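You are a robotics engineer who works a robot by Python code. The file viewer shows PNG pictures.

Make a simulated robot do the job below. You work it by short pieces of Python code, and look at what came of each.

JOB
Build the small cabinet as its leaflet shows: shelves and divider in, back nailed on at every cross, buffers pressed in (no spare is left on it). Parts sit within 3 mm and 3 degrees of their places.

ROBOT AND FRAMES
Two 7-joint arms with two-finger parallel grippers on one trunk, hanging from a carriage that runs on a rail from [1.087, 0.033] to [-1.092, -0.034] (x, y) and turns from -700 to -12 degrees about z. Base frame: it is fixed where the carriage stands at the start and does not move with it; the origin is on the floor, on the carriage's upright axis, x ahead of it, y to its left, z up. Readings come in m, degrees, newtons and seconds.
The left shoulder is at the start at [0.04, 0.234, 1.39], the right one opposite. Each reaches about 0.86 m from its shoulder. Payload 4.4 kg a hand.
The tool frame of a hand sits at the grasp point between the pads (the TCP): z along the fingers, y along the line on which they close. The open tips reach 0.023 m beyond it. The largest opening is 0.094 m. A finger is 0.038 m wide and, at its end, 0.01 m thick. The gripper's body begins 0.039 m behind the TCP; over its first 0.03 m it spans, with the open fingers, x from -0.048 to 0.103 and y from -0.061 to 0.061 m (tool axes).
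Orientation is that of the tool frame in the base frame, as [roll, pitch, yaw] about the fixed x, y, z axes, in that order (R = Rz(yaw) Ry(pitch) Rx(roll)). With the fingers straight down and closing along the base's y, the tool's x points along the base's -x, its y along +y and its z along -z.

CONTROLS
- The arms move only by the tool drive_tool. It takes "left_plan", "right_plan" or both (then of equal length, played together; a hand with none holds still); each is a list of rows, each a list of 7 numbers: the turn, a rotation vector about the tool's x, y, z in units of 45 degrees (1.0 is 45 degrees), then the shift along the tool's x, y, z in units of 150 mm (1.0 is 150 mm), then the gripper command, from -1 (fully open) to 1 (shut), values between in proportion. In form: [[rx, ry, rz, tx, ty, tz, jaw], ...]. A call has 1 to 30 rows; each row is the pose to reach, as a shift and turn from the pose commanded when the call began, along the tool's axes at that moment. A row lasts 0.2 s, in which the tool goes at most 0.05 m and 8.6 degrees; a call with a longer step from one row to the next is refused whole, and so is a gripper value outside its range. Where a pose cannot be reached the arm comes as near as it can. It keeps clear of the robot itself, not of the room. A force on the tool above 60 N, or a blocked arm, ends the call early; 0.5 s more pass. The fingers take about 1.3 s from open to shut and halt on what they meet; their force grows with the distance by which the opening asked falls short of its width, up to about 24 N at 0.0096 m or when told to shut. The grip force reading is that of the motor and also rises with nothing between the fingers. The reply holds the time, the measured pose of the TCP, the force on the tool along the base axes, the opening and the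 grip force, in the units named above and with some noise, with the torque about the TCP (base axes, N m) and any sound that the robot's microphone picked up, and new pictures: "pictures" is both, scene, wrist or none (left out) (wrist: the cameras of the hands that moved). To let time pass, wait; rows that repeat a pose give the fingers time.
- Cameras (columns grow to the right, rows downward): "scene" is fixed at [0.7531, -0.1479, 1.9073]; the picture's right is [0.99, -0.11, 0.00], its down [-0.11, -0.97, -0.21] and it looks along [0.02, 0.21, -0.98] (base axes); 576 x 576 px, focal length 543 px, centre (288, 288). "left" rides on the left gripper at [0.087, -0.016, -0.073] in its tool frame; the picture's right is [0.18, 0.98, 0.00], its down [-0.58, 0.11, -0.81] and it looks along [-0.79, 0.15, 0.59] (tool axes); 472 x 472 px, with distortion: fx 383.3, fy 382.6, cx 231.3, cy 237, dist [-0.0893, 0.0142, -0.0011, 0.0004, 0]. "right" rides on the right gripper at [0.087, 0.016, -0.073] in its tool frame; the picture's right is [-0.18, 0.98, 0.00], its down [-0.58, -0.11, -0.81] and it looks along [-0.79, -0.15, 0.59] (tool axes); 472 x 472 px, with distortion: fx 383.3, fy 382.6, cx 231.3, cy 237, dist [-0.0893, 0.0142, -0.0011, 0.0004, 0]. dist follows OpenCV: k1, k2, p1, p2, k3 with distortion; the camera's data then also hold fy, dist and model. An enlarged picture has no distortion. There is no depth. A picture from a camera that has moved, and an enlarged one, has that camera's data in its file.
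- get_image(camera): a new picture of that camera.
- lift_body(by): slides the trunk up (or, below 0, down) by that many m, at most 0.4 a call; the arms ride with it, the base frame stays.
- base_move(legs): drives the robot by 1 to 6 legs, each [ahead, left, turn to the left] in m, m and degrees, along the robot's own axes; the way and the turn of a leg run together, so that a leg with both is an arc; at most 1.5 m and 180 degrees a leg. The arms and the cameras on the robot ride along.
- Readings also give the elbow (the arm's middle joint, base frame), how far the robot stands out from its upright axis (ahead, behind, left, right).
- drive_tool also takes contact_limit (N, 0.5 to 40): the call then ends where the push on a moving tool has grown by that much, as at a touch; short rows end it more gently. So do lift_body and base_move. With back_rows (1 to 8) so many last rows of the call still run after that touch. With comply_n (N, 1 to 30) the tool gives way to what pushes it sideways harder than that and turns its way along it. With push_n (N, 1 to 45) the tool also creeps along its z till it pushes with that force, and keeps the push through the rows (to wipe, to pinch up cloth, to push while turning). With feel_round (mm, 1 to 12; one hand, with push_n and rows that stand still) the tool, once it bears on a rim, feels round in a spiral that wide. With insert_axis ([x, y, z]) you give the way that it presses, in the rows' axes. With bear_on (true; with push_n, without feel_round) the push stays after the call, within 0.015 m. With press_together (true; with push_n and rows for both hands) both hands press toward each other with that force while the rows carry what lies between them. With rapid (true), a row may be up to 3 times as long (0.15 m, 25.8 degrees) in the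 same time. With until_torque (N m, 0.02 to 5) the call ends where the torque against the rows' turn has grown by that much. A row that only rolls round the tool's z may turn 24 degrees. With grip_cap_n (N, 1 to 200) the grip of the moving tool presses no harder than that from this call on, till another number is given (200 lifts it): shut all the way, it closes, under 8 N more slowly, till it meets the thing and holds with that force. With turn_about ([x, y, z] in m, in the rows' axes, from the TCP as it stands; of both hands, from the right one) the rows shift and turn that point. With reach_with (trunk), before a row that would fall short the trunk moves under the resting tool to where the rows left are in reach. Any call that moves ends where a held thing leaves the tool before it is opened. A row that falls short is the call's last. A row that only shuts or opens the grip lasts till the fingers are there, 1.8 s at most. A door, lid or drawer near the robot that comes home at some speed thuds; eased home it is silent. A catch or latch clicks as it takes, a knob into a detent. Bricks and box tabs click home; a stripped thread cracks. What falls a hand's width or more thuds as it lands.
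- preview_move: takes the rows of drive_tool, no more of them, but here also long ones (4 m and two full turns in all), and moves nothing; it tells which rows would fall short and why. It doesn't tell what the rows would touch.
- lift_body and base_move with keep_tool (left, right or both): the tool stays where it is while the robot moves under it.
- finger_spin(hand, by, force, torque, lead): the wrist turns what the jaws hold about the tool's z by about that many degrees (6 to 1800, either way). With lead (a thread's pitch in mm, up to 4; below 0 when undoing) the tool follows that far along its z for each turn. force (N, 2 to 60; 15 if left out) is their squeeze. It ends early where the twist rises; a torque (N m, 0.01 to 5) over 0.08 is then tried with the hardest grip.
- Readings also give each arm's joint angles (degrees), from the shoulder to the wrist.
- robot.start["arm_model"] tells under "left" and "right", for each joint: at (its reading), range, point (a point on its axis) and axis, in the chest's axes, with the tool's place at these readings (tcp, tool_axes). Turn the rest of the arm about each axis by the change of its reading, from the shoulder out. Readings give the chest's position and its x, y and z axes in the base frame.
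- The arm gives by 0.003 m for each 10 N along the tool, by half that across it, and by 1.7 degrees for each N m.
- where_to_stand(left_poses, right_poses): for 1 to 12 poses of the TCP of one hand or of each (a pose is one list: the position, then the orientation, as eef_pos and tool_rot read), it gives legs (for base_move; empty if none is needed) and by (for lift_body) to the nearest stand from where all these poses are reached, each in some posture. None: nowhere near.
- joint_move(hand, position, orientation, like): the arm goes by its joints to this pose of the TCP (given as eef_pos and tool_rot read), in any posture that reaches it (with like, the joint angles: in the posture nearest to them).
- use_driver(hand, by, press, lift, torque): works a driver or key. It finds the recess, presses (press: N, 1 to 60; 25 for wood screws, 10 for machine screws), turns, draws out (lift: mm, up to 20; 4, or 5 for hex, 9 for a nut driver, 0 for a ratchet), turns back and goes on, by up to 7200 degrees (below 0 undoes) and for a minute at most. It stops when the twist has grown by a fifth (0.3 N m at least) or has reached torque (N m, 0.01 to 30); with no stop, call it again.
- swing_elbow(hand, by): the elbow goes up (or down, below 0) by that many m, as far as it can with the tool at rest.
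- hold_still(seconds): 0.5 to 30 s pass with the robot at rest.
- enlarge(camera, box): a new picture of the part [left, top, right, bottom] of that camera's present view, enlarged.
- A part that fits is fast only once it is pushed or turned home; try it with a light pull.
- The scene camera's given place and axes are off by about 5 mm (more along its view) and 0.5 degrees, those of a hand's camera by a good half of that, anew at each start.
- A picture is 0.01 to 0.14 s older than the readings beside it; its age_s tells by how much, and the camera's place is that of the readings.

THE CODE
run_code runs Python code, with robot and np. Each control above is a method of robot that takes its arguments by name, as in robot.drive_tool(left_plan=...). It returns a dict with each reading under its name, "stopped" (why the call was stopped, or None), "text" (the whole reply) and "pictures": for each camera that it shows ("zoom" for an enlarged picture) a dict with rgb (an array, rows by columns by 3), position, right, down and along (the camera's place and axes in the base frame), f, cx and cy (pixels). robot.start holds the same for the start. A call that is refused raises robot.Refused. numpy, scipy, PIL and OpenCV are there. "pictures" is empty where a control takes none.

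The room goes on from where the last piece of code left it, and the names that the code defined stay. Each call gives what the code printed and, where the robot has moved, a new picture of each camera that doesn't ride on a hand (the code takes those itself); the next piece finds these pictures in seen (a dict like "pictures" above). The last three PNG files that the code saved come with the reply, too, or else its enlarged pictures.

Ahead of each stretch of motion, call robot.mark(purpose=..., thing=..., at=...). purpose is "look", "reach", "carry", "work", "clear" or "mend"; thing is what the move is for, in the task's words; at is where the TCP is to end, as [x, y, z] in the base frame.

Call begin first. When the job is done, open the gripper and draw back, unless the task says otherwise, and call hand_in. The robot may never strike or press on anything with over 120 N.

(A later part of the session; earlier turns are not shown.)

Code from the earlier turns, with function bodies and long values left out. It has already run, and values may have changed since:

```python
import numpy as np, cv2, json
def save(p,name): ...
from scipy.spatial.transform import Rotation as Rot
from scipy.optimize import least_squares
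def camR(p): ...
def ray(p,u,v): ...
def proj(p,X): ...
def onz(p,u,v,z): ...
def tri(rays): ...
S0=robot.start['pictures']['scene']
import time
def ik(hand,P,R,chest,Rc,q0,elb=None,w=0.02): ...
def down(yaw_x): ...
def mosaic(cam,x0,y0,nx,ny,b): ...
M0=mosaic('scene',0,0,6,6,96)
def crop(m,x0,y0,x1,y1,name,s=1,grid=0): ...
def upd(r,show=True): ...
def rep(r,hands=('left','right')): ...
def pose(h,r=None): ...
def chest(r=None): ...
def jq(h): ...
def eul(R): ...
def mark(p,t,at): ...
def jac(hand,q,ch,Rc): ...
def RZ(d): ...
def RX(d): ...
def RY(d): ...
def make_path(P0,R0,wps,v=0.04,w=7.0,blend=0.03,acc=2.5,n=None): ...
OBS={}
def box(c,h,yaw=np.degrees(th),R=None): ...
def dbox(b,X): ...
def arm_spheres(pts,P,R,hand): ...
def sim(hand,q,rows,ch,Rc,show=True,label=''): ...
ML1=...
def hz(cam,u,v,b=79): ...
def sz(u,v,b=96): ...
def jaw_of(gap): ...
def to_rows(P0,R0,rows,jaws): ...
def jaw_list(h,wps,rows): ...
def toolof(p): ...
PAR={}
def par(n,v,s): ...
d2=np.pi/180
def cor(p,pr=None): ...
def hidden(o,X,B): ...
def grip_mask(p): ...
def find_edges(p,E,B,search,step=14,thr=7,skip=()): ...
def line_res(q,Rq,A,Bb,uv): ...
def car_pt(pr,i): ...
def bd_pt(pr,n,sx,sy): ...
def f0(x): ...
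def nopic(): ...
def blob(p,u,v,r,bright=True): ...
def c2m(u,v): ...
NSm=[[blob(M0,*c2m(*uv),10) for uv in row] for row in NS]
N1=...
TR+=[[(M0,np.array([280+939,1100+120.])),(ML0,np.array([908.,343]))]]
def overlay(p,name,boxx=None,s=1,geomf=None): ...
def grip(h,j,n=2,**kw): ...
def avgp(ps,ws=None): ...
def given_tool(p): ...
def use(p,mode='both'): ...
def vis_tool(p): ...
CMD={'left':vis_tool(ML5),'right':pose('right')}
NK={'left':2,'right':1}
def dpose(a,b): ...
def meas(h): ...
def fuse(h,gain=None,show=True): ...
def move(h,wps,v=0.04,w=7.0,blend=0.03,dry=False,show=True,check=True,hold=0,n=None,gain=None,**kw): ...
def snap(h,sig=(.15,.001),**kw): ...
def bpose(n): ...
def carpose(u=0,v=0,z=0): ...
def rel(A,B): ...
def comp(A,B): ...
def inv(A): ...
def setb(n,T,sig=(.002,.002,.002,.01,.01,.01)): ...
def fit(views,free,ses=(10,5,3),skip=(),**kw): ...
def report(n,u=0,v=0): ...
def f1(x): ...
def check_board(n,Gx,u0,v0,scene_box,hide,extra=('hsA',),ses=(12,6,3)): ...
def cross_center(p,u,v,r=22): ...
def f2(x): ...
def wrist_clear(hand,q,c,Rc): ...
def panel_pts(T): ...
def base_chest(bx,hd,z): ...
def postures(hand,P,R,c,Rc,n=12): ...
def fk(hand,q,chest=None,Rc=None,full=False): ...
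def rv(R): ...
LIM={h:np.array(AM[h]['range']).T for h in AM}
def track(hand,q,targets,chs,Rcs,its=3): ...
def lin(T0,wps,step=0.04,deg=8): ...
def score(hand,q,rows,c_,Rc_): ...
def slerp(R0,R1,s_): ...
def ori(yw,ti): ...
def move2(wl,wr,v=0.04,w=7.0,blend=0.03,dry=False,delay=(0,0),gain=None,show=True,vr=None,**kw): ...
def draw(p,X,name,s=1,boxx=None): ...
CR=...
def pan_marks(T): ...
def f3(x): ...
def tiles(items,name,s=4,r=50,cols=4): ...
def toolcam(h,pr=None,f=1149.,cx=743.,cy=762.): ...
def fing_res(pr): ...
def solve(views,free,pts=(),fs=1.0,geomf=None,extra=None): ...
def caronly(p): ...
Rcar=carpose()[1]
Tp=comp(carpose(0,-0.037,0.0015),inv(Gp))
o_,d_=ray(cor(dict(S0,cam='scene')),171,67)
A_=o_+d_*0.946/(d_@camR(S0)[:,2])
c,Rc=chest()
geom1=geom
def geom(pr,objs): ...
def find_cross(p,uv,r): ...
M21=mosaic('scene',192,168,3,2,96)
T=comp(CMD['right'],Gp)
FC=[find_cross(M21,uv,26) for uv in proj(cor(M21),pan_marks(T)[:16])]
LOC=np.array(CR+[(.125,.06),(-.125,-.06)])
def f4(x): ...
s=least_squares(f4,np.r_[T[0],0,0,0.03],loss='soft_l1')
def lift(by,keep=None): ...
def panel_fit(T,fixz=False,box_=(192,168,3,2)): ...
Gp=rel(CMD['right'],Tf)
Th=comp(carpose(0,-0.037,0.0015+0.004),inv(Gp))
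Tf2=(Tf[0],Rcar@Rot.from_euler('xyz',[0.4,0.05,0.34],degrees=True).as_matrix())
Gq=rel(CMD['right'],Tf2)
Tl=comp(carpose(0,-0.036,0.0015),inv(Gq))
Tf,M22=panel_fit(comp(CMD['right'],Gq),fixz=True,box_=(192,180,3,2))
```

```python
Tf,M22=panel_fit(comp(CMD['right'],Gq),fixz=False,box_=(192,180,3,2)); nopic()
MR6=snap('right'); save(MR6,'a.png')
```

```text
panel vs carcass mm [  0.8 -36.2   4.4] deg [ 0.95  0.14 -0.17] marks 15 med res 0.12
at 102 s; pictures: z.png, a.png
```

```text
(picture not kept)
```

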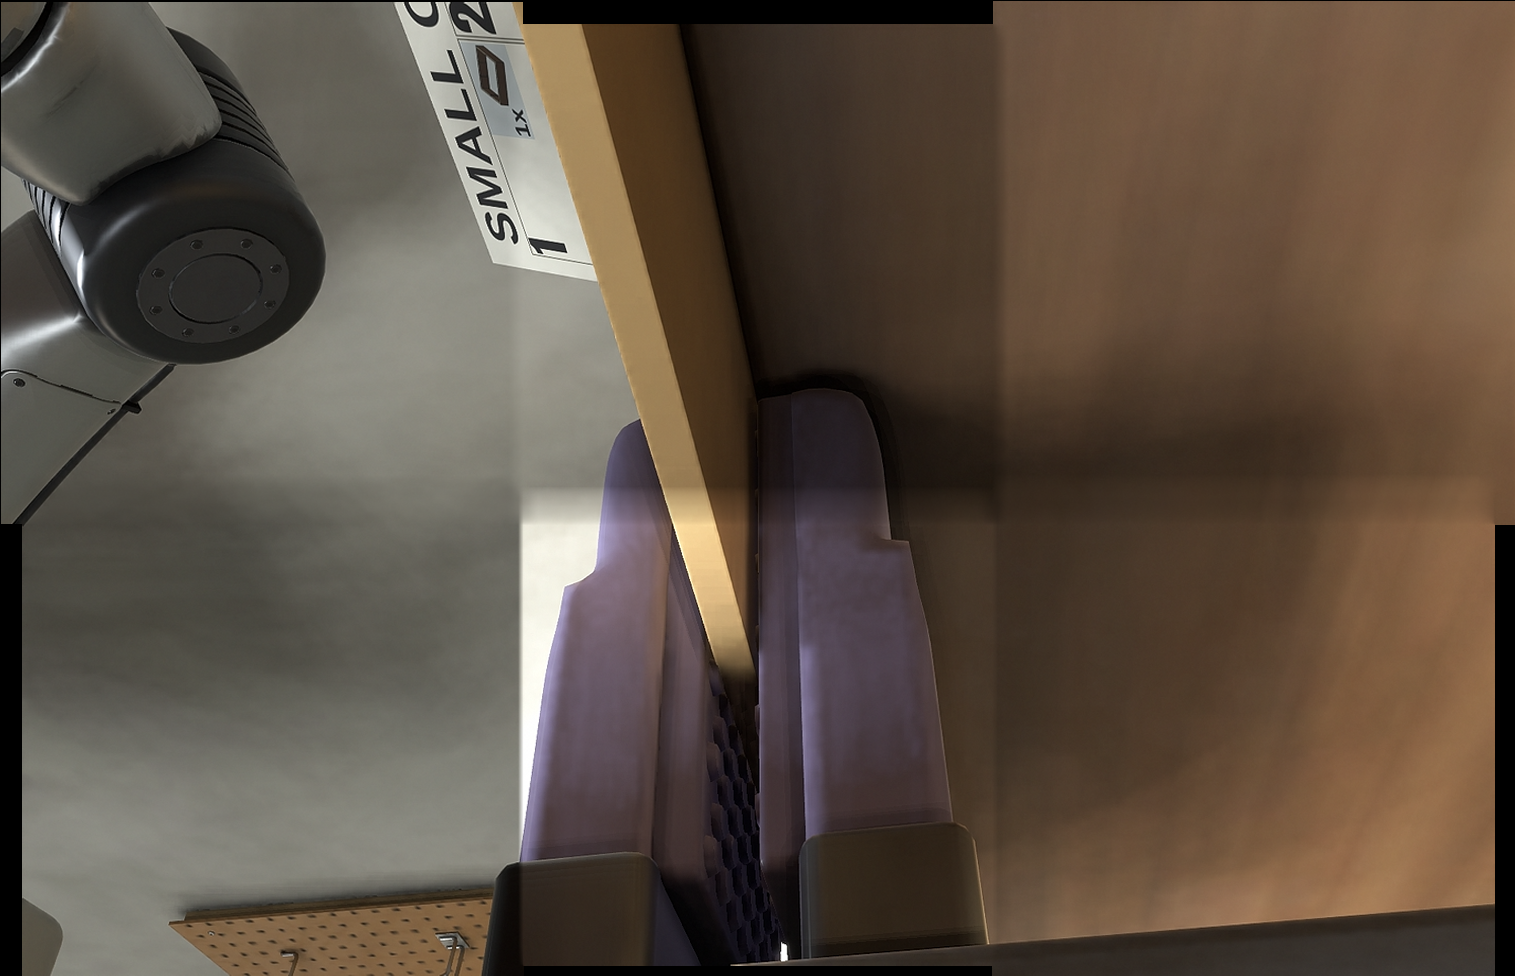

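```python
P,R=CMD['right']; ey=Rcar[:,1]; Rp=Rcar@Rot.from_euler('xyz',[-90,0,0],degrees=True).as_matrix(); print(dpose((P,R),(P,Rp)))
mark('clear','back',P-ey*0.038)
grip('right',jaw_of(0.014),1)
move('right',[(P-ey*0.038,Rp)],v=0.015,check=False,gain=0,show=False)
Tf,M22=panel_fit(carpose(0,-0.036,0.0015),fixz=True,box_=(192,180,3,2))
mark('work','back',P+ey*0.004)
grip('right',1.0,1)
MR7=snap('right'); save(MR7,'a.png')
```

```text
(array([0., 0., 0.]), array([ 0.24, -0.  , -0.12]))
t=104.0 stopped=None base=[0.5189, 0.0149, -1.2] chest_z=1.489
 right: p=[0.843, -0.0452, 0.8828] rot=[-88.8, 0.0, 1.6] F=[-0.2, 0.2, 0.0] T=[0.03, -0.01, -0.02] gap=0.0139 grip=0.0 q=[18.9, 16.7, -69.9, 41.8, -22.8, 70.0, -56.0] elb=[0.6831, -0.3019, 1.1475]
 extra: {'left_mean force': [0.21, -0.28, 0.14], 'right_mean force': [-0.14, 0.06, 0.52], "right joints allow a turn about the tool's z of": [250.0, -120.0]}
panel vs carcass mm [  1.  -35.8   1.5] deg [ 0.   -0.   -0.19] marks 16 med res 0.64
t=106.3 stopped=None base=[0.5189, 0.0149, -1.2] chest_z=1.489
 right: p=[0.8447, -0.0824, 0.8811] rot=[-89.8, -0.1, 1.7] F=[0.2, 0.3, -0.1] T=[0.02, 0.01, -0.02] gap=0.0 grip=18.5 q=[19.1, 19.7, -69.5, 41.4, -23.0, 72.6, -55.9] elb=[0.6844, -0.3194, 1.1511]
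 extra: {'left_mean force': [-0.04, 0.38, 0.27], 'right_mean force': [0.1, -0.35, 0.02], "right joints allow a turn about the tool's z of": [250.0, -120.0]}
at 106 s; pictures: scene, a.png
```

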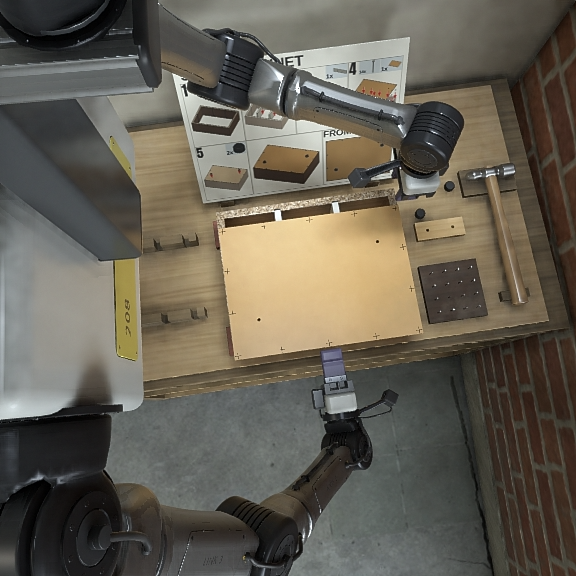

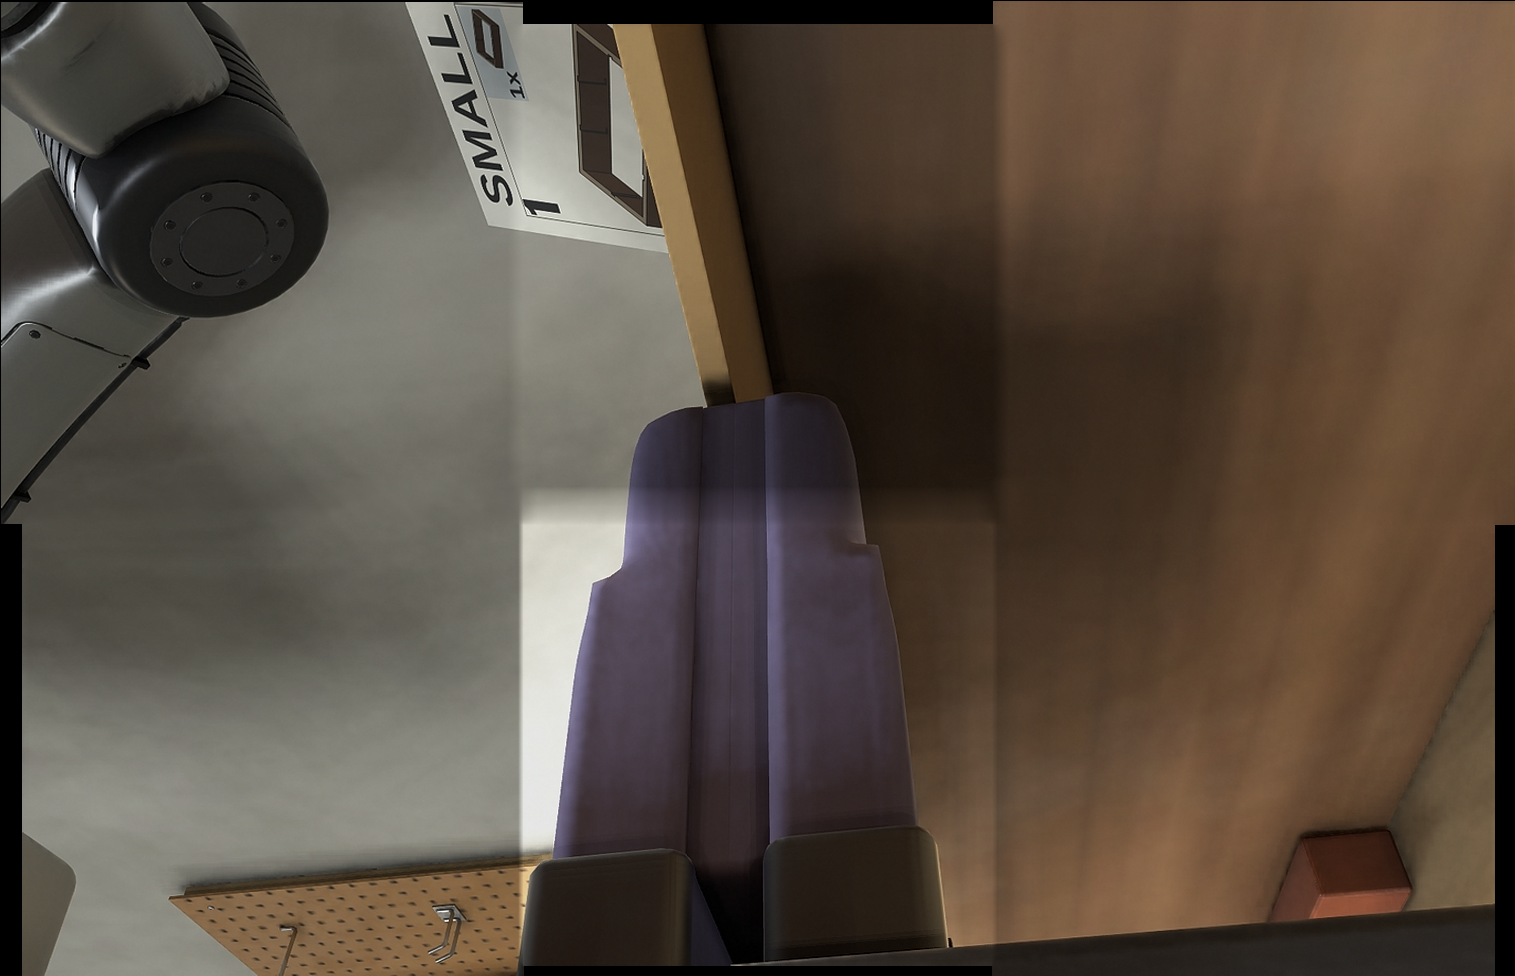

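```python
P,R=CMD['right']; ex=Rcar[:,0]
move('right',[(P+ey*0.036-ex*0.0009,RZ(0.15)@R)],v=0.005,check=False,gain=0,contact_limit=8)
Tf,M22=panel_fit(carpose(0.0005,-0.005,0.0015),fixz=True,box_=(192,168,3,2)); draw(M22,pan_marks(Tf),'a.png',0.6)
```

```text
t=108.6 stopped=None base=[0.5189, 0.0149, -1.2] chest_z=1.489
 right: p=[0.8421, -0.0472, 0.8826] rot=[-89.7, -0.1, 1.7] F=[0.1, 0.5, 0.3] T=[0.01, 0.01, 0.0] gap=0.0 grip=18.8 q=[18.8, 17.4, -69.7, 43.1, -23.7, 68.9, -55.4] elb=[0.6815, -0.306, 1.1485]
 extra: {"right joints allow a turn about the tool's z of": [250.0, -120.0]}
  vs cmd: tcp [ 0.3 -0.   0.7] [ 0.3  -0.09 -0.27] cam [-0.4 -0.2  1.4] [ 0.28  0.07 -0.06] fk [1.8 0.7 0.4] [ 0.35 -0.12 -0.17]
panel vs carcass mm [-0.3 -6.2  1.5] deg [ 0. -0.  0.] marks 16 med res 0.57
at 109 s; pictures: scene, a.png
```

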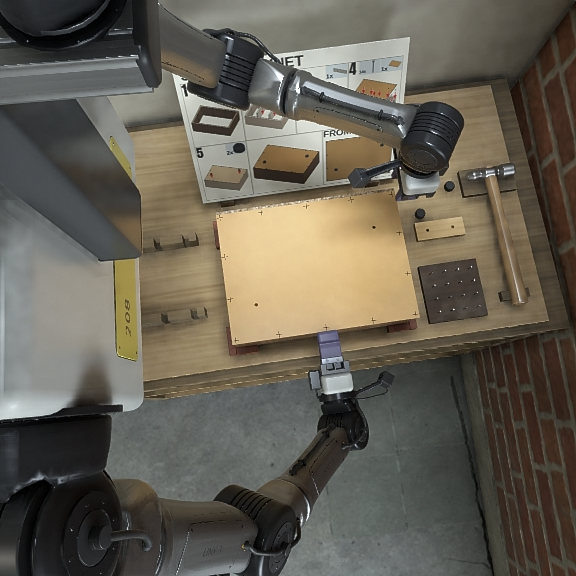

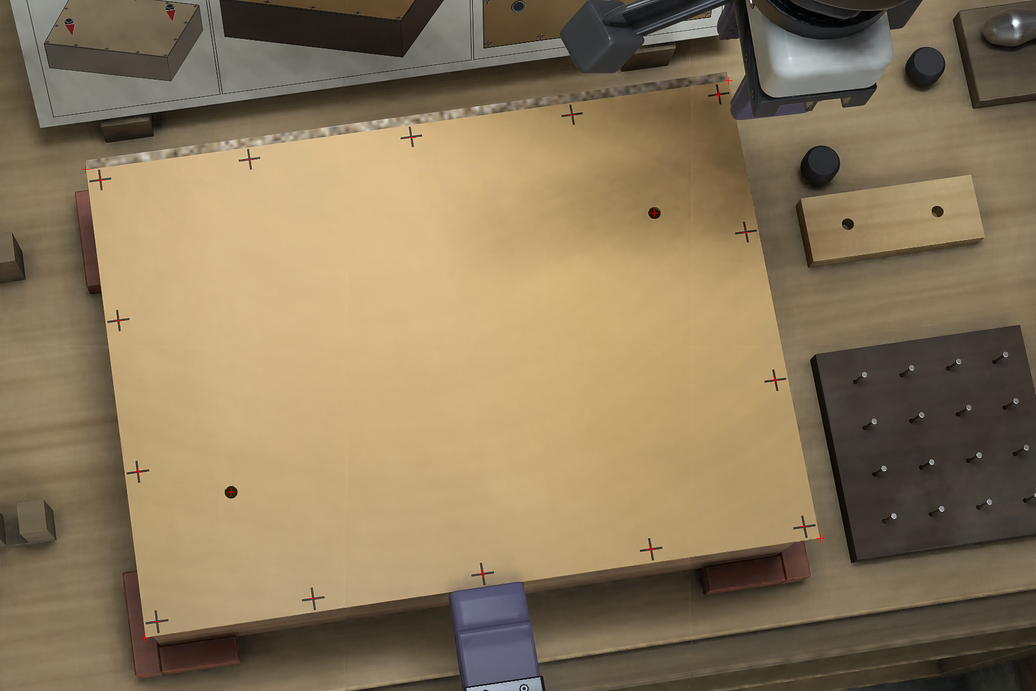

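```python
P,R=CMD['right']
move('right',[(P+ey*0.0064+ex*0.0002,R)],v=0.0015,check=False,gain=0,contact_limit=4)
Tf,M22=panel_fit(carpose(0.0,0,0.0015),fixz=True,box_=(192,168,3,2)); draw(M22,pan_marks(Tf),'a.png',0.7)
Tf_,_=panel_fit(carpose(0.0,0,0.0015),fixz=False,box_=(192,168,3,2))
```

```text
t=110.3 stopped=None base=[0.5189, 0.0149, -1.2] chest_z=1.489
 right: p=[0.8417, -0.0429, 0.8823] rot=[-89.8, -0.1, 1.7] F=[-0.5, -0.3, -0.1] T=[0.03, 0.01, 0.0] gap=0.0 grip=19.1 q=[18.7, 16.9, -69.7, 42.9, -23.9, 68.5, -55.5] elb=[0.6845, -0.3042, 1.1451]
 extra: {"right joints allow a turn about the tool's z of": [250.0, -120.0]}
  vs cmd: tcp [-0.1 -2.1  0.4] [ 0.2  -0.09 -0.27] cam [-0.2 -1.2  0.3] [ 0.26  0.09 -0.11] fk [ 0.6 -1.1 -0.8] [ 0.22 -0.14 -0.17]
panel vs carcass mm [-0.6 -0.5  1.5] deg [ 0. -0.  0.] marks 16 med res 0.64
panel vs carcass mm [-0.7 -1.   3.4] deg [0.26 0.17 0.04] marks 16 med res 0.13
at 110 s; pictures: scene, a.png
```

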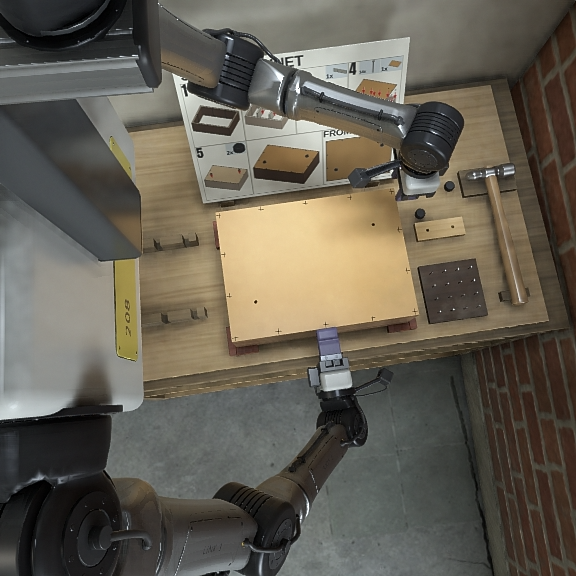

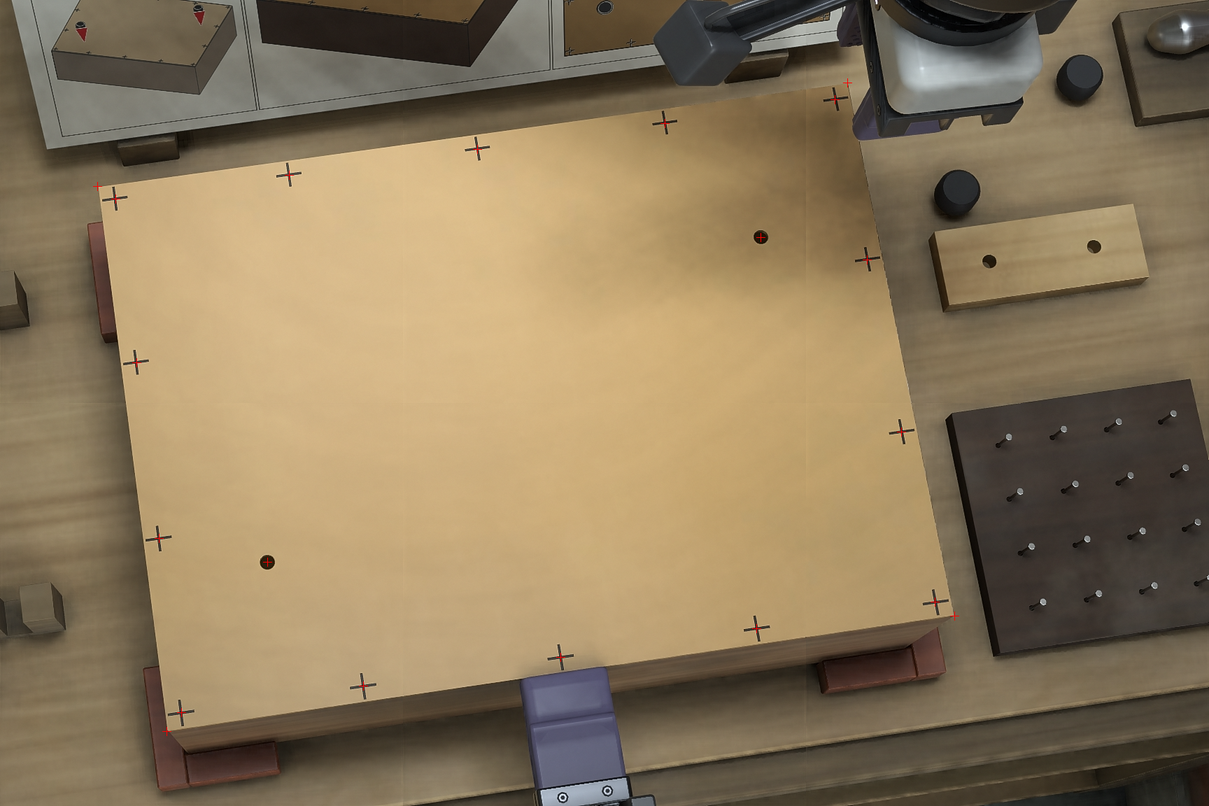

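```python
PANT=Tf
ML22=snap('left'); save(ML22,'a.png')
NH={}
for (i,j),uv in N1.items():
    X,e=tri([ray(cor(M0),*NSm[i][j]),ray(cor(ML1),*blob(ML1,*uv,10))]); NH[i,j]=X; print((i,j),X,e)
for tr in TR[-4:-1]: print(tri([ray(cor(p),*uv) for p,uv in tr]))
crop(M0,2700,900,3250,1900,'b.png',1.3)
```

```text
(0, 0) [1.0861 0.0826 0.799 ] [0.2, 0.2]
(0, 1) [1.1144 0.0835 0.7987] [0.3, 0.3]
(0, 2) [1.1421 0.0843 0.7994] [0.3, 0.3]
(0, 3) [1.1707 0.0852 0.7988] [0.4, 0.4]
(1, 0) [1.0868 0.0546 0.7994] [0.2, 0.2]
(1, 1) [1.1142 0.0551 0.8001] [0.0, 0.0]
(1, 2) [1.1436 0.0562 0.7988] [0.2, 0.2]
(2, 0) [1.0876 0.0272 0.7994] [0.1, 0.1]
(2, 1) [1.1153 0.0275 0.8013] [0.0, 0.0]
(2, 2) [1.1439 0.0287 0.7997] [0.0, 0.0]
(3, 0) [ 1.0879 -0.0011  0.801 ] [0.3, 0.3]
(3, 1) [ 1.1154 -0.0003  0.8021] [0.4, 0.4]
(3, 2) [1.1432 0.0005 0.8028] [0.3, 0.3]
(3, 3) [1.1714 0.0011 0.8024] [0.4, 0.4]
(array([1.1765, 0.2024, 0.7833]), [0.1, 0.1])
(array([1.1777, 0.1623, 0.7832]), [0.2, 0.2])
(array([1.1877, 0.1062, 0.7844]), [0.1, 0.1])
at 110 s; pictures: a.png, b.png
```

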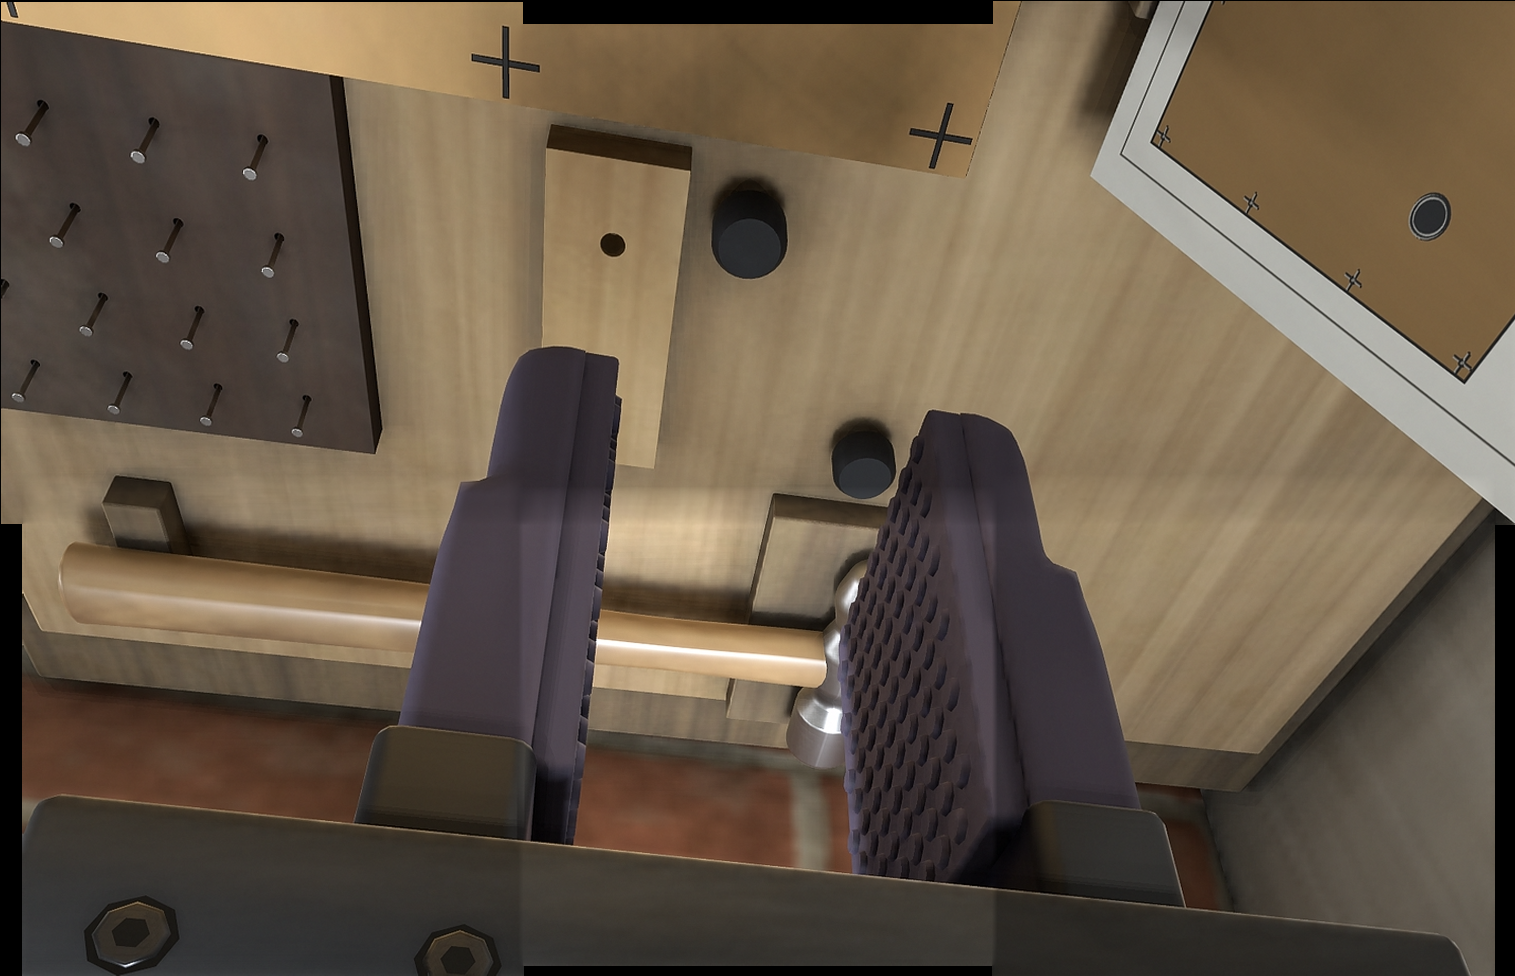

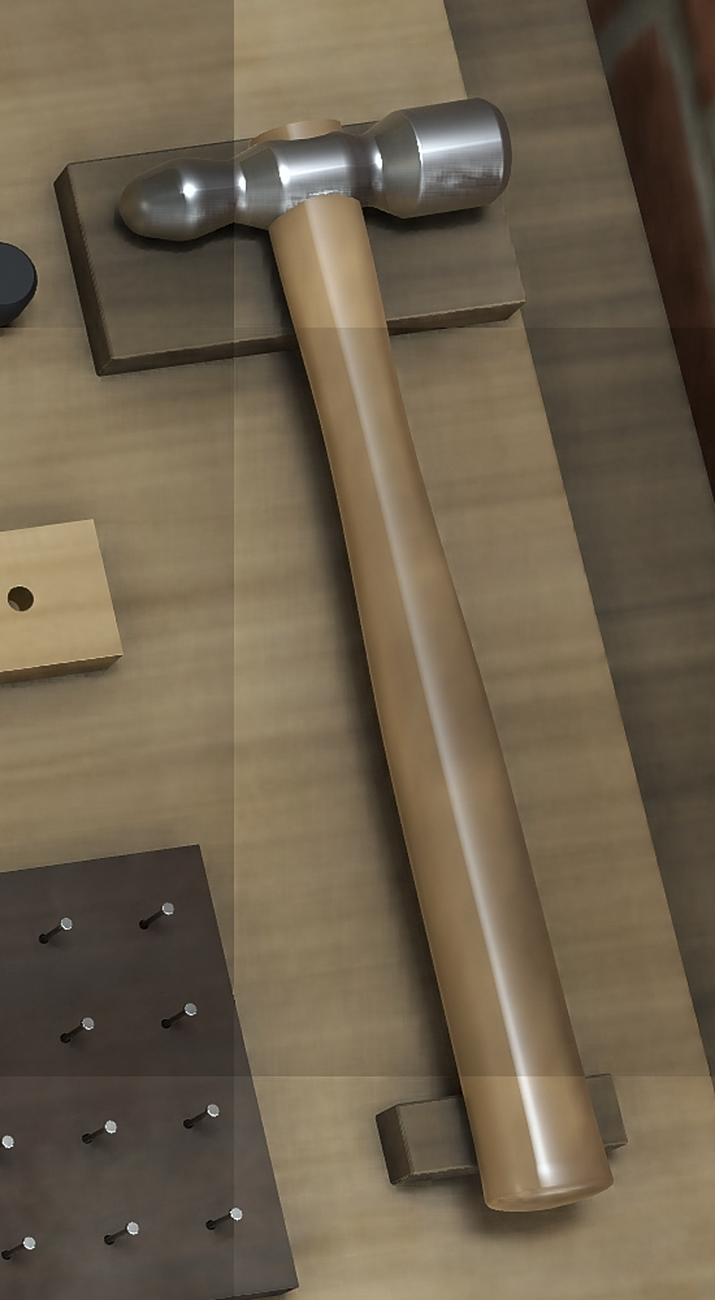

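```python
ZP=PAR['car'][2]+0.003
def cross_xyz(a,b): return PANT[0]+PANT[1]@[a,b,0.0015]
OBS['carcass']=box(carpose(0,0,-0.052)[0],[0.181,0.131,0.0565])
def torso_clear(pts,c_,Rc_):
    X=np.array([pts[1]+(pts[3]-pts[1])*t_ for t_ in (0.3,0.45,0.6,0.8,1)]+[pts[3]+(pts[5]-pts[3])*t_ for t_ in (.3,.6,1)])
    return (dbox((c_+Rc_@[0,0,0.2],Rc_,np.array([0.09,0.155,0.338])),X)-0.055).min()
def evalrows(hand,q,rows,c_,Rc_,obs=('wall','leaflet','brick')):
    o=track(hand,q,rows,[c_]*len(rows),[Rc_]*len(rows),2); Q=np.array([x[0] for x in o]); lo,hi=LIM[hand]
    mg=np.minimum(Q-lo,hi-Q).min(0); err=max(x[2] for x in o); cl=1; tc=1
    for x,r_ in zip(o[::2]+o[-1:],rows[::2]+rows[-1:]):
        X,rr,nm=arm_spheres(x[1],r_[0],r_[1],hand); cl=min(cl,min((dbox(OBS[k_],X)-rr).min() for k_ in obs)); tc=min(tc,torso_clear(x[1],c_,Rc_))
    return dict(q=Q[-1],mg=mg,err=err,cl=cl,tc=tc,elb=o[-1][1][3])
Rn=down(-88.2); res=[]; t=time.time()
for hd in (0,15,30):
  for sx in (0.72,0.76,0.80):
    bx=sx-0.04*np.cos(hd*d2)+0.2344*np.sin(hd*d2)
    for z in (1.42,1.46,1.50):
        c_,Rc_=base_chest(bx,hd,z); T0=(np.array([1.10,0.05,0.95]),Rn)
        for ey_ in (0.27,0.33,0.39):
            q0,e,ea,pts=ik('left',*T0,c_,Rc_,np.array([10,10,-40,80,10,-80,110.]),np.array([sx+0.1,ey_,z-0.35]))
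            worst=dict(mg=99,err=0,cl=1,tc=1)
            for tg in [(1.171,0.057,0.812),(1.143,0,0.812),(1.086,0.083,0.812)]+[tuple(cross_xyz(a,b)+[0,0,0.04]) for a,b in ((-.1725,.1225),(-.1725,-.1225),(.1725,.1225))]:
                tg=np.array(tg); r_=evalrows('left',q0,lin(T0,[(np.r_[tg[:2],0.955],Rn),(tg,Rn)],0.06),c_,Rc_)
                worst=dict(mg=min(worst['mg'],r_['mg'].min()),err=max(worst['err'],r_['err']),cl=min(worst['cl'],r_['cl']),tc=min(worst['tc'],r_['tc']))
            res.append((min(worst['mg']/300,worst['cl'],worst['tc']*2+0.02)-worst['err']*10,hd,round(bx,2),z,ey_,q0.round(0),{k_:round(float(v),3) for k_,v in worst.items()}))
res.sort(key=lambda x:-x[0])
for r_ in res[:8]: print(r_)
for hd in (0,15): print([r_ for r_ in res if r_[1]==hd][0])
print(time.time()-t); nopic()
```

```text
(np.float64(-0.04933040306069423), 30, np.float64(0.88), 1.5, 0.27, array([ 13.,   4., -79.,  93.,  14., -91., 141.]), {'mg': 0.884, 'err': 0.0, 'cl': -0.047, 'tc': -0.029})
(np.float64(-0.052774997965970176), 30, np.float64(0.84), 1.46, 0.27, array([ 14.,   0., -72.,  94.,  13., -98., 136.]), {'mg': 6.466, 'err': 0.0, 'cl': -0.051, 'tc': -0.033})
(np.float64(-0.05776301736148031), 0, np.float64(0.68), 1.46, 0.27, array([ 15.,   3., -39.,  86.,  12., -97., 131.]), {'mg': 10.284, 'err': 0.001, 'cl': -0.051, 'tc': -0.005})
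(np.float64(-0.06000308582007163), 15, np.float64(0.74), 1.46, 0.27, array([ 15.,  -2., -54.,  86.,  11., -97., 131.]), {'mg': 2.46, 'err': 0.001, 'cl': -0.052, 'tc': -0.029})
(np.float64(-0.06030718574022248), 30, np.float64(0.88), 1.46, 0.27, array([ 13.,   4., -77., 100.,  14., -98., 141.]), {'mg': 0.259, 'err': 0.0, 'cl': -0.06, 'tc': -0.016})
(np.float64(-0.06059126961359682), 30, np.float64(0.88), 1.5, 0.33, array([ 19.,   5., -86.,  93.,  19., -89., 147.]), {'mg': 0.413, 'err': 0.0, 'cl': -0.058, 'tc': -0.03})
(np.float64(-0.06082380530834594), 30, np.float64(0.8), 1.42, 0.27, array([  15.,   -5.,  -67.,   93.,   13., -103.,  131.]), {'mg': 4.159, 'err': 0.0, 'cl': -0.05, 'tc': -0.04})
(np.float64(-0.06180434189413777), 0, np.float64(0.76), 1.5, 0.27, array([ 10.,   9., -50.,  92.,  13., -91., 141.]), {'mg': 0.578, 'err': 0.0, 'cl': -0.059, 'tc': -0.005})
(np.float64(-0.05776301736148031), 0, np.float64(0.68), 1.46, 0.27, array([ 15.,   3., -39.,  86.,  12., -97., 131.]), {'mg': 10.284, 'err': 0.001, 'cl': -0.051, 'tc': -0.005})
(np.float64(-0.06000308582007163), 15, np.float64(0.74), 1.46, 0.27, array([ 15.,  -2., -54.,  86.,  11., -97., 131.]), {'mg': 2.46, 'err': 0.001, 'cl': -0.052, 'tc': -0.029})
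31.756667613983154
at 110 s; pictures: z.png
```

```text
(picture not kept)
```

```python
TG=[('nail far',(1.171,0.057,0.812)),('nail near',(1.143,0,0.812)),('nail 00',(1.086,0.083,0.812))]+[(n_,tuple(cross_xyz(a,b)+[0,0,0.04])) for n_,a,b in (('FL',-.1725,.1225),('NL',-.1725,-.1225),('F-90',-.09,.1225),('F0',0,.1225),('FR',.1725,.1225),('NR',.1725,-.1225))]
def table(hand,bx,hd,z,elb,Rn,q00):
    c_,Rc_=base_chest(bx,hd,z); T0=(np.array([1.10,0.05,0.955]),Rn)
    q0,e,ea,pts=ik(hand,*T0,c_,Rc_,np.array(q00,float),np.array(elb)); print(hand,bx,hd,z,q0.round(0),pts[3].round(2))
    for n_,tg in TG:
        tg=np.array(tg); r_=evalrows(hand,q0,lin(T0,[(np.r_[tg[:2],0.955],Rn),(tg,Rn)],0.06),c_,Rc_)
        print('    ',n_,r_['q'].round(0),'mg',r_['mg'].min().round(0),'j',r_['mg'].argmin()+1,'err',round(r_['err'],3),'wall',round(r_['cl'],3),'torso',round(r_['tc'],3))
table('left',0.70,0,1.47,(0.84,0.24,1.12),down(-88),[10,10,-40,80,10,-80,110.])
table('left',0.74,0,1.50,(0.84,0.24,1.12),down(-88),[10,10,-40,80,10,-80,110.])
table('right',0.66,40,1.50,(0.95,-0.3,1.15),down(-88),[10,10,-40,80,10,-80,0.])
table('right',0.66,40,1.50,(0.8,-0.3,1.15),down(-88),[10,10,-40,80,10,-80,0.])
table('right',0.68,30,1.48,(0.85,-0.3,1.15),down(-88),[10,10,-40,80,10,-80,0.])
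nopic()
```

```text
left 0.7 0 1.47 [ 11.   1. -37.  89.   8. -97. 129.] [0.84 0.24 1.11]
     nail far [ 27.  -8. -34.  36.  10. -62. 121.] mg 15.0 j 2 err 0.0 wall 0.122 torso 0.004
     nail near [ 25. -12. -37.  34.   7. -62. 127.] mg 11.0 j 2 err 0.001 wall 0.136 torso -0.009
     nail 00 [ 11.   1. -37.  64.   8. -72. 126.] mg 17.0 j 6 err 0.0 wall 0.085 torso 0.021
     FL [-51.  37. -40. 123. -13. -64. 149.] mg 13.0 j 1 err 0.0 wall -0.035 torso 0.03
     NL [-32.   9. -66. 105. -26. -85. 158.] mg 14.0 j 7 err 0.0 wall 0.083 torso 0.023
     F-90 [-42.  35. -35. 125.  -2. -72. 141.] mg 14.0 j 4 err 0.0 wall -0.031 torso 0.03
     F0 [-31.  31. -31. 122.   7. -80. 133.] mg 16.0 j 4 err 0.0 wall -0.003 torso 0.031
     FR [ -8.  24. -26. 107.  17. -89. 122.] mg 17.0 j 6 err 0.0 wall -0.009 torso 0.033
     NR [  3.  -2. -44.  91.   0. -94. 136.] mg 16.0 j 6 err 0.0 wall 0.117 torso 0.014
left 0.74 0 1.5 [  5.   1. -36.  90.   3. -93. 128.] [0.84 0.24 1.13]
     nail far [ 22.  -8. -33.  37.   7. -59. 122.] mg 15.0 j 2 err 0.0 wall 0.132 torso -0.0
     nail near [ 21. -13. -36.  34.   3. -58. 129.] mg 10.0 j 2 err 0.001 wall 0.146 torso -0.015
     nail 00 [  6.   0. -36.  62.   4. -67. 126.] mg 21.0 j 6 err 0.0 wall 0.098 torso 0.02
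     FL [-54.  34. -38. 115. -18. -56. 149.] mg 9.0 j 1 err 0.0 wall -0.015 torso 0.029
     NL [-38.   7. -63.  98. -31. -76. 159.] mg 13.0 j 7 err 0.0 wall 0.107 torso 0.022
     F-90 [-46.  32. -35. 118.  -7. -64. 141.] mg 17.0 j 1 err 0.0 wall -0.018 torso 0.029
     F0 [-36.  30. -31. 118.   3. -72. 133.] mg 20.0 j 4 err 0.0 wall 0.006 torso 0.03
     FR [-14.  23. -25. 106.  14. -84. 121.] mg 21.0 j 6 err 0.0 wall 0.019 torso 0.032
     NR [ -4.  -2. -44.  90.  -4. -89. 136.] mg 21.0 j 2 err 0.0 wall 0.131 torso 0.013
right 0.66 40 1.5 [ -1.  28. -26. 100.  25. -87. -24.] [ 0.97 -0.24  1.16]
     nail far [ 13.  19. -28.  55.  26. -61. -40.] mg 29.0 j 6 err 0.0 wall 0.155 torso 0.057
     nail near [  4.  24. -26.  66.  27. -61. -38.] mg 30.0 j 6 err 0.0 wall 0.185 torso 0.067
     nail 00 [  6.  17. -32.  67.  19. -64. -29.] mg 26.0 j 6 err 0.0 wall 0.181 torso 0.052
     FL [-11. -12. -60.  80. -16. -85.   9.] mg 11.0 j 2 err 0.0 wall 0.097 torso -0.017
     NL [-38.  14. -54. 108. -23. -76.   6.] mg 24.0 j 4 err 0.0 wall 0.28 torso 0.044
     F-90 [ -6.  -7. -55.  85.  -9. -88.   3.] mg 16.0 j 2 err 0.0 wall 0.097 torso -0.001
     F0 [ -0.  -3. -49.  87.  -2. -89.  -3.] mg 20.0 j 2 err 0.0 wall 0.097 torso 0.012
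     FR [ 12.   5. -39.  79.  11. -86. -15.] mg 23.0 j 6 err 0.0 wall 0.097 torso 0.027
     NR [-15.  30. -27. 108.  19. -80. -19.] mg 29.0 j 6 err 0.0 wall 0.27 torso 0.077
right 0.66 40 1.5 [ -6.  13.  -9. 100.  12. -93. -41.] [ 0.89 -0.2   1.13]
     nail far [ 10.  11. -10.  55.  14. -64. -50.] mg 23.0 j 6 err 0.0 wall 0.155 torso 0.044
     nail near [  0.  14.  -7.  66.  15. -66. -51.] mg 23.0 j 6 err 0.0 wall 0.185 torso 0.051
     nail 00 [  2.   7. -14.  67.   8. -67. -41.] mg 22.0 j 6 err 0.0 wall 0.181 torso 0.036
     FL [-21. -20. -46.  80. -29. -80.  -4.] mg 3.0 j 2 err 0.0 wall 0.097 torso -0.039
     NL [-51.   1. -36. 108. -29. -66. -14.] mg 13.0 j 1 err 0.0 wall 0.28 torso 0.02
     F-90 [-16. -16. -41.  85. -23. -83. -11.] mg 7.0 j 2 err 0.0 wall 0.097 torso -0.026
     F0 [ -9. -12. -35.  87. -15. -86. -17.] mg 11.0 j 2 err 0.0 wall 0.097 torso -0.011
     FR [  6.  -5. -23.  79.  -2. -87. -28.] mg 18.0 j 2 err 0.0 wall 0.097 torso 0.009
     NR [-21.  14. -10. 108.   9. -85. -38.] mg 23.0 j 6 err 0.0 wall 0.27 torso 0.049
right 0.68 30 1.48 [  3.  16. -26. 100.  16. -95. -35.] [ 0.92 -0.22  1.12]
     nail far [ 15.  10. -26.  56.  17. -67. -45.] mg 21.0 j 6 err 0.0 wall 0.155 torso 0.04
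     nail near [  6.  16. -24.  68.  18. -68. -45.] mg 21.0 j 6 err 0.0 wall 0.185 torso 0.051
     nail 00 [  7.   8. -30.  67.  11. -70. -36.] mg 19.0 j 6 err 0.0 wall 0.181 torso 0.035
     FL [-17. -16. -62.  79. -23. -86.   1.] mg 7.0 j 2 err 0.0 wall 0.097 torso -0.03
     NL [-41.  13. -54. 111. -26. -77.  -5.] mg 19.0 j 6 err 0.0 wall 0.28 torso 0.042
     F-90 [-11. -13. -57.  84. -16. -89.  -6.] mg 10.0 j 2 err 0.0 wall 0.097 torso -0.018
     F0 [ -4. -10. -50.  85. -10. -91. -12.] mg 13.0 j 2 err 0.0 wall 0.097 torso -0.008
     FR [ 11.  -6. -39.  77.   3. -89. -23.] mg 17.0 j 2 err 0.0 wall 0.097 torso 0.003
     NR [-12.  20. -27. 109.  12. -89. -31.] mg 20.0 j 6 err 0.0 wall 0.27 torso 0.056
at 110 s; pictures: z.png
```

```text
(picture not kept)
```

```python
BX,HD,TZ=0.64,45,1.489
table('right',BX,HD,TZ,(1.02,-0.3,1.18),down(-88),[10,10,-40,80,10,-80,0.])
cN,RcN=base_chest(BX,HD,TZ); c,Rc=chest()
def to_now(T): return comp((c,Rc),rel((cN,RcN),T))
T0=(np.array([1.11,0.02,0.98]),down(-88.2))
qT,e,ea,pts=ik('right',*T0,cN,RcN,np.array([10,10,-40,80,10,-80,0.]),np.array((1.02,-0.3,1.18))); print(qT.round(0),pts[3],to_now(T0)[0])
P,R=CMD['right']; Tb=(P-ey*0.05+[0,0,0.01],R); qb=sim('right',jq('right'),lin((P,R),[Tb]),c,Rc)
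mids=[fk('right',qb+(qT-qb)*t_,c,Rc) for t_ in (0.25,0.5,0.75,1)]
print([m_[0].round(2) for m_ in mids])
rows=make_path(P,R,[Tb]+mids,blend=0.02); q1=sim('right',jq('right'),rows,c,Rc,label='right'); print(min(dbox(OBS['bench'],r_[0]+r_[1]@[0,0,.02]).min() for r_ in rows))
WR=[Tb]+mids
def look_ori(head,tilt): return RZ(head)@RY(-tilt)@down(180)
for TL in [(np.array([0.52,0.26,1.06]),look_ori(-10,20)),(np.array([0.50,0.24,1.08]),look_ori(-10,20)),(np.array([0.52,0.25,1.03]),look_ori(-10,25))]:
    Tn=to_now(TL); Pl,Rl=CMD['left']
    for mid in ([],[(np.array([0.8,0.12,1.05]),slerp(Rl,Tn[1],0.3))],[(np.array([0.65,0.12,1.02]),slerp(Rl,Tn[1],0.3))]):
        q=sim('left',jq('left'),make_path(Pl,Rl,mid+[Tn]),c,Rc,label=str(Tn[0].round(2)))
nopic()
```

```text
right 0.64 45 1.489 [  1.  40. -32. 103.  34. -81. -14.] [ 1.02 -0.26  1.19]
     nail far [ 13.  28. -35.  59.  35. -59. -34.] mg 34.0 j 6 err 0.0 wall 0.155 torso 0.072
     nail near [  4.  33. -34.  69.  35. -58. -31.] mg 36.0 j 6 err 0.0 wall 0.185 torso 0.082
     nail 00 [  7.  25. -38.  71.  27. -63. -21.] mg 31.0 j 6 err 0.0 wall 0.181 torso 0.067
     FL [ -4.  -7. -65.  85.  -7. -90.  18.] mg 16.0 j 2 err 0.0 wall 0.097 torso -0.0
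     NL [-31.  20. -61. 112. -18. -80.  17.] mg 21.0 j 4 err 0.0 wall 0.28 torso 0.054
     F-90 [  0.  -1. -59.  90.  -0. -91.  12.] mg 19.0 j 6 err 0.0 wall 0.097 torso 0.015
     F0 [  5.   5. -54.  92.   7. -90.   7.] mg 20.0 j 6 err 0.0 wall 0.097 torso 0.028
     FR [ 16.  14. -44.  84.  21. -86.  -7.] mg 24.0 j 6 err 0.0 wall 0.097 torso 0.045
     NR [-13.  41. -34. 110.  25. -75.  -7.] mg 28.0 j 4 err 0.0 wall 0.27 torso 0.095
[ -5.  42. -24. 108.  35. -84. -17.] [ 1.0082 -0.2852  1.2006] [ 0.8478 -0.3229  0.9801]
 2 rows q [ 18.  23. -69.  48. -23.  70. -54.] elb [ 0.677 -0.342  1.155] err 0.0 0.0 margin 43.0 j 2 {}
[array([ 0.94, -0.12,  0.89]), array([ 0.97, -0.21,  0.9 ]), array([ 0.93, -0.28,  0.92]), array([ 0.85, -0.32,  0.98])]
right 26 rows q [  4.  52. -41. 108.  41. -76.  -7.] elb [ 0.593 -0.501  1.243] err 0.0 0.0 margin 36.0 j 4 {}
0.11145730941778664
[0.61 0.27 1.06] 13 rows q [-48.  65. -31. 143.   3. -50.  13.] elb [0.464 0.585 1.355] err 0.0 0.0 margin 1.0 j 4 {'wall': (-0.155, 'elbow'), 'leaflet': (0.014, 'elbow')}
[0.61 0.27 1.06] 14 rows q [-35.  71. -47. 143.  -2. -50.  24.] elb [0.511 0.598 1.36 ] err 0.0 0.0 margin 1.0 j 4 {'wall': (-0.167, 'elbow'), 'leaflet': (0.011, 'elbow')}
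[0.61 0.27 1.06] 18 rows q [-29.  73. -54. 143.  -4. -50.  28.] elb [0.526 0.601 1.362] err 0.0 0.0 margin 1.0 j 4 {'wall': (-0.169, 'elbow'), 'leaflet': (0.009, 'elbow')}
[0.59 0.27 1.08] 14 rows q [-29.  75. -62. 144. -14. -49.  36.] elb [0.531 0.606 1.375] err 0.0165 0.1 margin 0.0 j 4 {'wall': (-0.174, 'elbow'), 'leaflet': (0.014, 'elbow')}
[0.59 0.27 1.08] 15 rows q [-13.  76. -80. 142. -17. -49.  42.] elb [0.555 0.606 1.371] err 0.0285 0.1 margin 2.0 j 4 {'wall': (-0.174, 'elbow'), 'leaflet': (0.011, 'elbow')}
[0.59 0.27 1.08] 18 rows q [-19.  76. -72. 144. -16. -50.  39.] elb [0.546 0.607 1.375] err 0.0144 0.1 margin 0.0 j 4 {'wall': (-0.175, 'elbow'), 'leaflet': (0.009, 'elbow')}
[0.61 0.26 1.03] 13 rows q [-49.  61. -31. 137.   0. -40.  12.] elb [0.445 0.573 1.342] err 0.0 0.0 margin 7.0 j 4 {'wall': (-0.144, 'elbow'), 'leaflet': (0.013, 'elbow')}
[0.61 0.26 1.03] 15 rows q [-38.  67. -46. 137.  -8. -41.  25.] elb [0.491 0.589 1.346] err 0.0 0.0 margin 5.0 j 4 {'wall': (-0.158, 'elbow'), 'leaflet': (0.011, 'elbow')}
[0.61 0.26 1.03] 18 rows q [-31.  70. -55. 137. -11. -42.  31.] elb [0.512 0.593 1.347] err 0.0 0.0 margin 6.0 j 4 {'wall': (-0.162, 'elbow'), 'leaflet': (0.009, 'elbow')}
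at 110 s; pictures: z.png
```

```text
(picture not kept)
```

```python
Pl,Rl=CMD['left']
for ey_ in (0.30,0.26,0.22):
    qs,e,ea,pts=ik('left',Pl,Rl,c,Rc,jq('left'),np.array((0.7,ey_,1.1))); print('swing',pts[3],qs.round(0))
    for TL in [(np.array([0.53,0.25,1.0]),look_ori(-10,15)),(np.array([0.52,0.25,0.96]),look_ori(0,25))]:
        Tn=to_now(TL)
        rows=make_path(Pl,Rl,[(np.array([0.75,0.22,1.02]),slerp(Rl,Tn[1],0.3)),Tn]); q=sim('left',qs,rows,c,Rc,label=str(Tn[0].round(2)))
        cl=[]
        for s_ in np.linspace(0,1,7):
            c_,Rc_=base_chest(0.522+(BX-0.522)*s_,-1.2+46.2*s_,TZ); Pq,Rq,pts,_=fk('left',q,c_,Rc_,True); X,rr,nm=arm_spheres(pts,Pq,Rq,'left'); X=np.vstack([X,Pq+Rq@[0,0,.01]]); rr=np.r_[rr,0.03]
            cl.append(round(min((dbox(OBS[k_],X)-rr).min() for k_ in ('wall','leaflet','carcass')),3))
        print('      sweep',cl,'torso',torso_clear(pts,c_,Rc_))
nopic()
```

```text
swing [0.6918 0.2963 1.1373] [  15.    9.  -16.   94.   13. -105.   19.]
[0.61 0.26 1.  ] 15 rows q [-49.  45. -24. 134.  10. -57.  -9.] elb [0.389 0.512 1.288] err 0.0 0.0 margin 9.0 j 6 {'wall': (-0.084, 'elbow'), 'leaflet': (0.039, 'elbow')}
      sweep [np.float64(-0.083), np.float64(-0.062), np.float64(-0.033), np.float64(0.004), np.float64(0.049), np.float64(0.1), np.float64(0.123)] torso 0.10164271911408115
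[0.61 0.26 0.96] 15 rows q [-53.  42. -20. 124.   9. -36.  -4.] elb [0.362 0.495 1.292] err 0.0 0.0 margin 10.0 j 6 {'wall': (-0.068, 'elbow'), 'leaflet': (0.041, 'elbow')}
      sweep [np.float64(-0.067), np.float64(-0.043), np.float64(-0.01), np.float64(0.03), np.float64(0.077), np.float64(0.095), np.float64(0.112)] torso 0.09637531856142315
swing [0.6843 0.2635 1.1319] [  13.    3.  -10.   94.    6. -106.   12.]
[0.61 0.26 1.  ] 15 rows q [-53.  37. -16. 134.  14. -59. -20.] elb [0.35  0.474 1.28 ] err 0.0 0.0 margin 8.0 j 6 {'wall': (-0.048, 'elbow')}
      sweep [np.float64(-0.046), np.float64(-0.02), np.float64(0.013), np.float64(0.054), np.float64(0.095), np.float64(0.107), np.float64(0.123)] torso 0.08995054295845947
[0.61 0.26 0.96] 15 rows q [-56.  35. -14. 124.  16. -38. -18.] elb [0.332 0.462 1.288] err 0.0 0.0 margin 9.0 j 6 {'wall': (-0.036, 'elbow')}
      sweep [np.float64(-0.035), np.float64(-0.007), np.float64(0.029), np.float64(0.07), np.float64(0.081), np.float64(0.095), np.float64(0.112)] torso 0.08624209127994945
swing [0.6794 0.2279 1.1307] [  13.   -3.   -4.   94.   -2. -106.    5.]
[0.61 0.26 1.  ] 15 rows q [-55.  28.  -9. 134.  17. -62. -33.] elb [0.316 0.424 1.272] err 0.0 0.0 margin 8.0 j 6 {'wall': (0.0, 'elbow')}
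      sweep [np.float64(0.002), np.float64(0.032), np.float64(0.069), np.float64(0.087), np.float64(0.095), np.float64(0.107), np.float64(0.123)] torso 0.07500045871038238
[0.61 0.26 0.96] 15 rows q [-57.  26.  -7. 124.  23. -41. -32.] elb [0.304 0.419 1.281] err 0.0 0.0 margin 8.0 j 6 {'wall': (0.005, 'elbow')}
      sweep [np.float64(0.007), np.float64(0.038), np.float64(0.064), np.float64(0.07), np.float64(0.081), np.float64(0.095), np.float64(0.112)] torso 0.07333353866319284
at 110 s; pictures: z.png
```

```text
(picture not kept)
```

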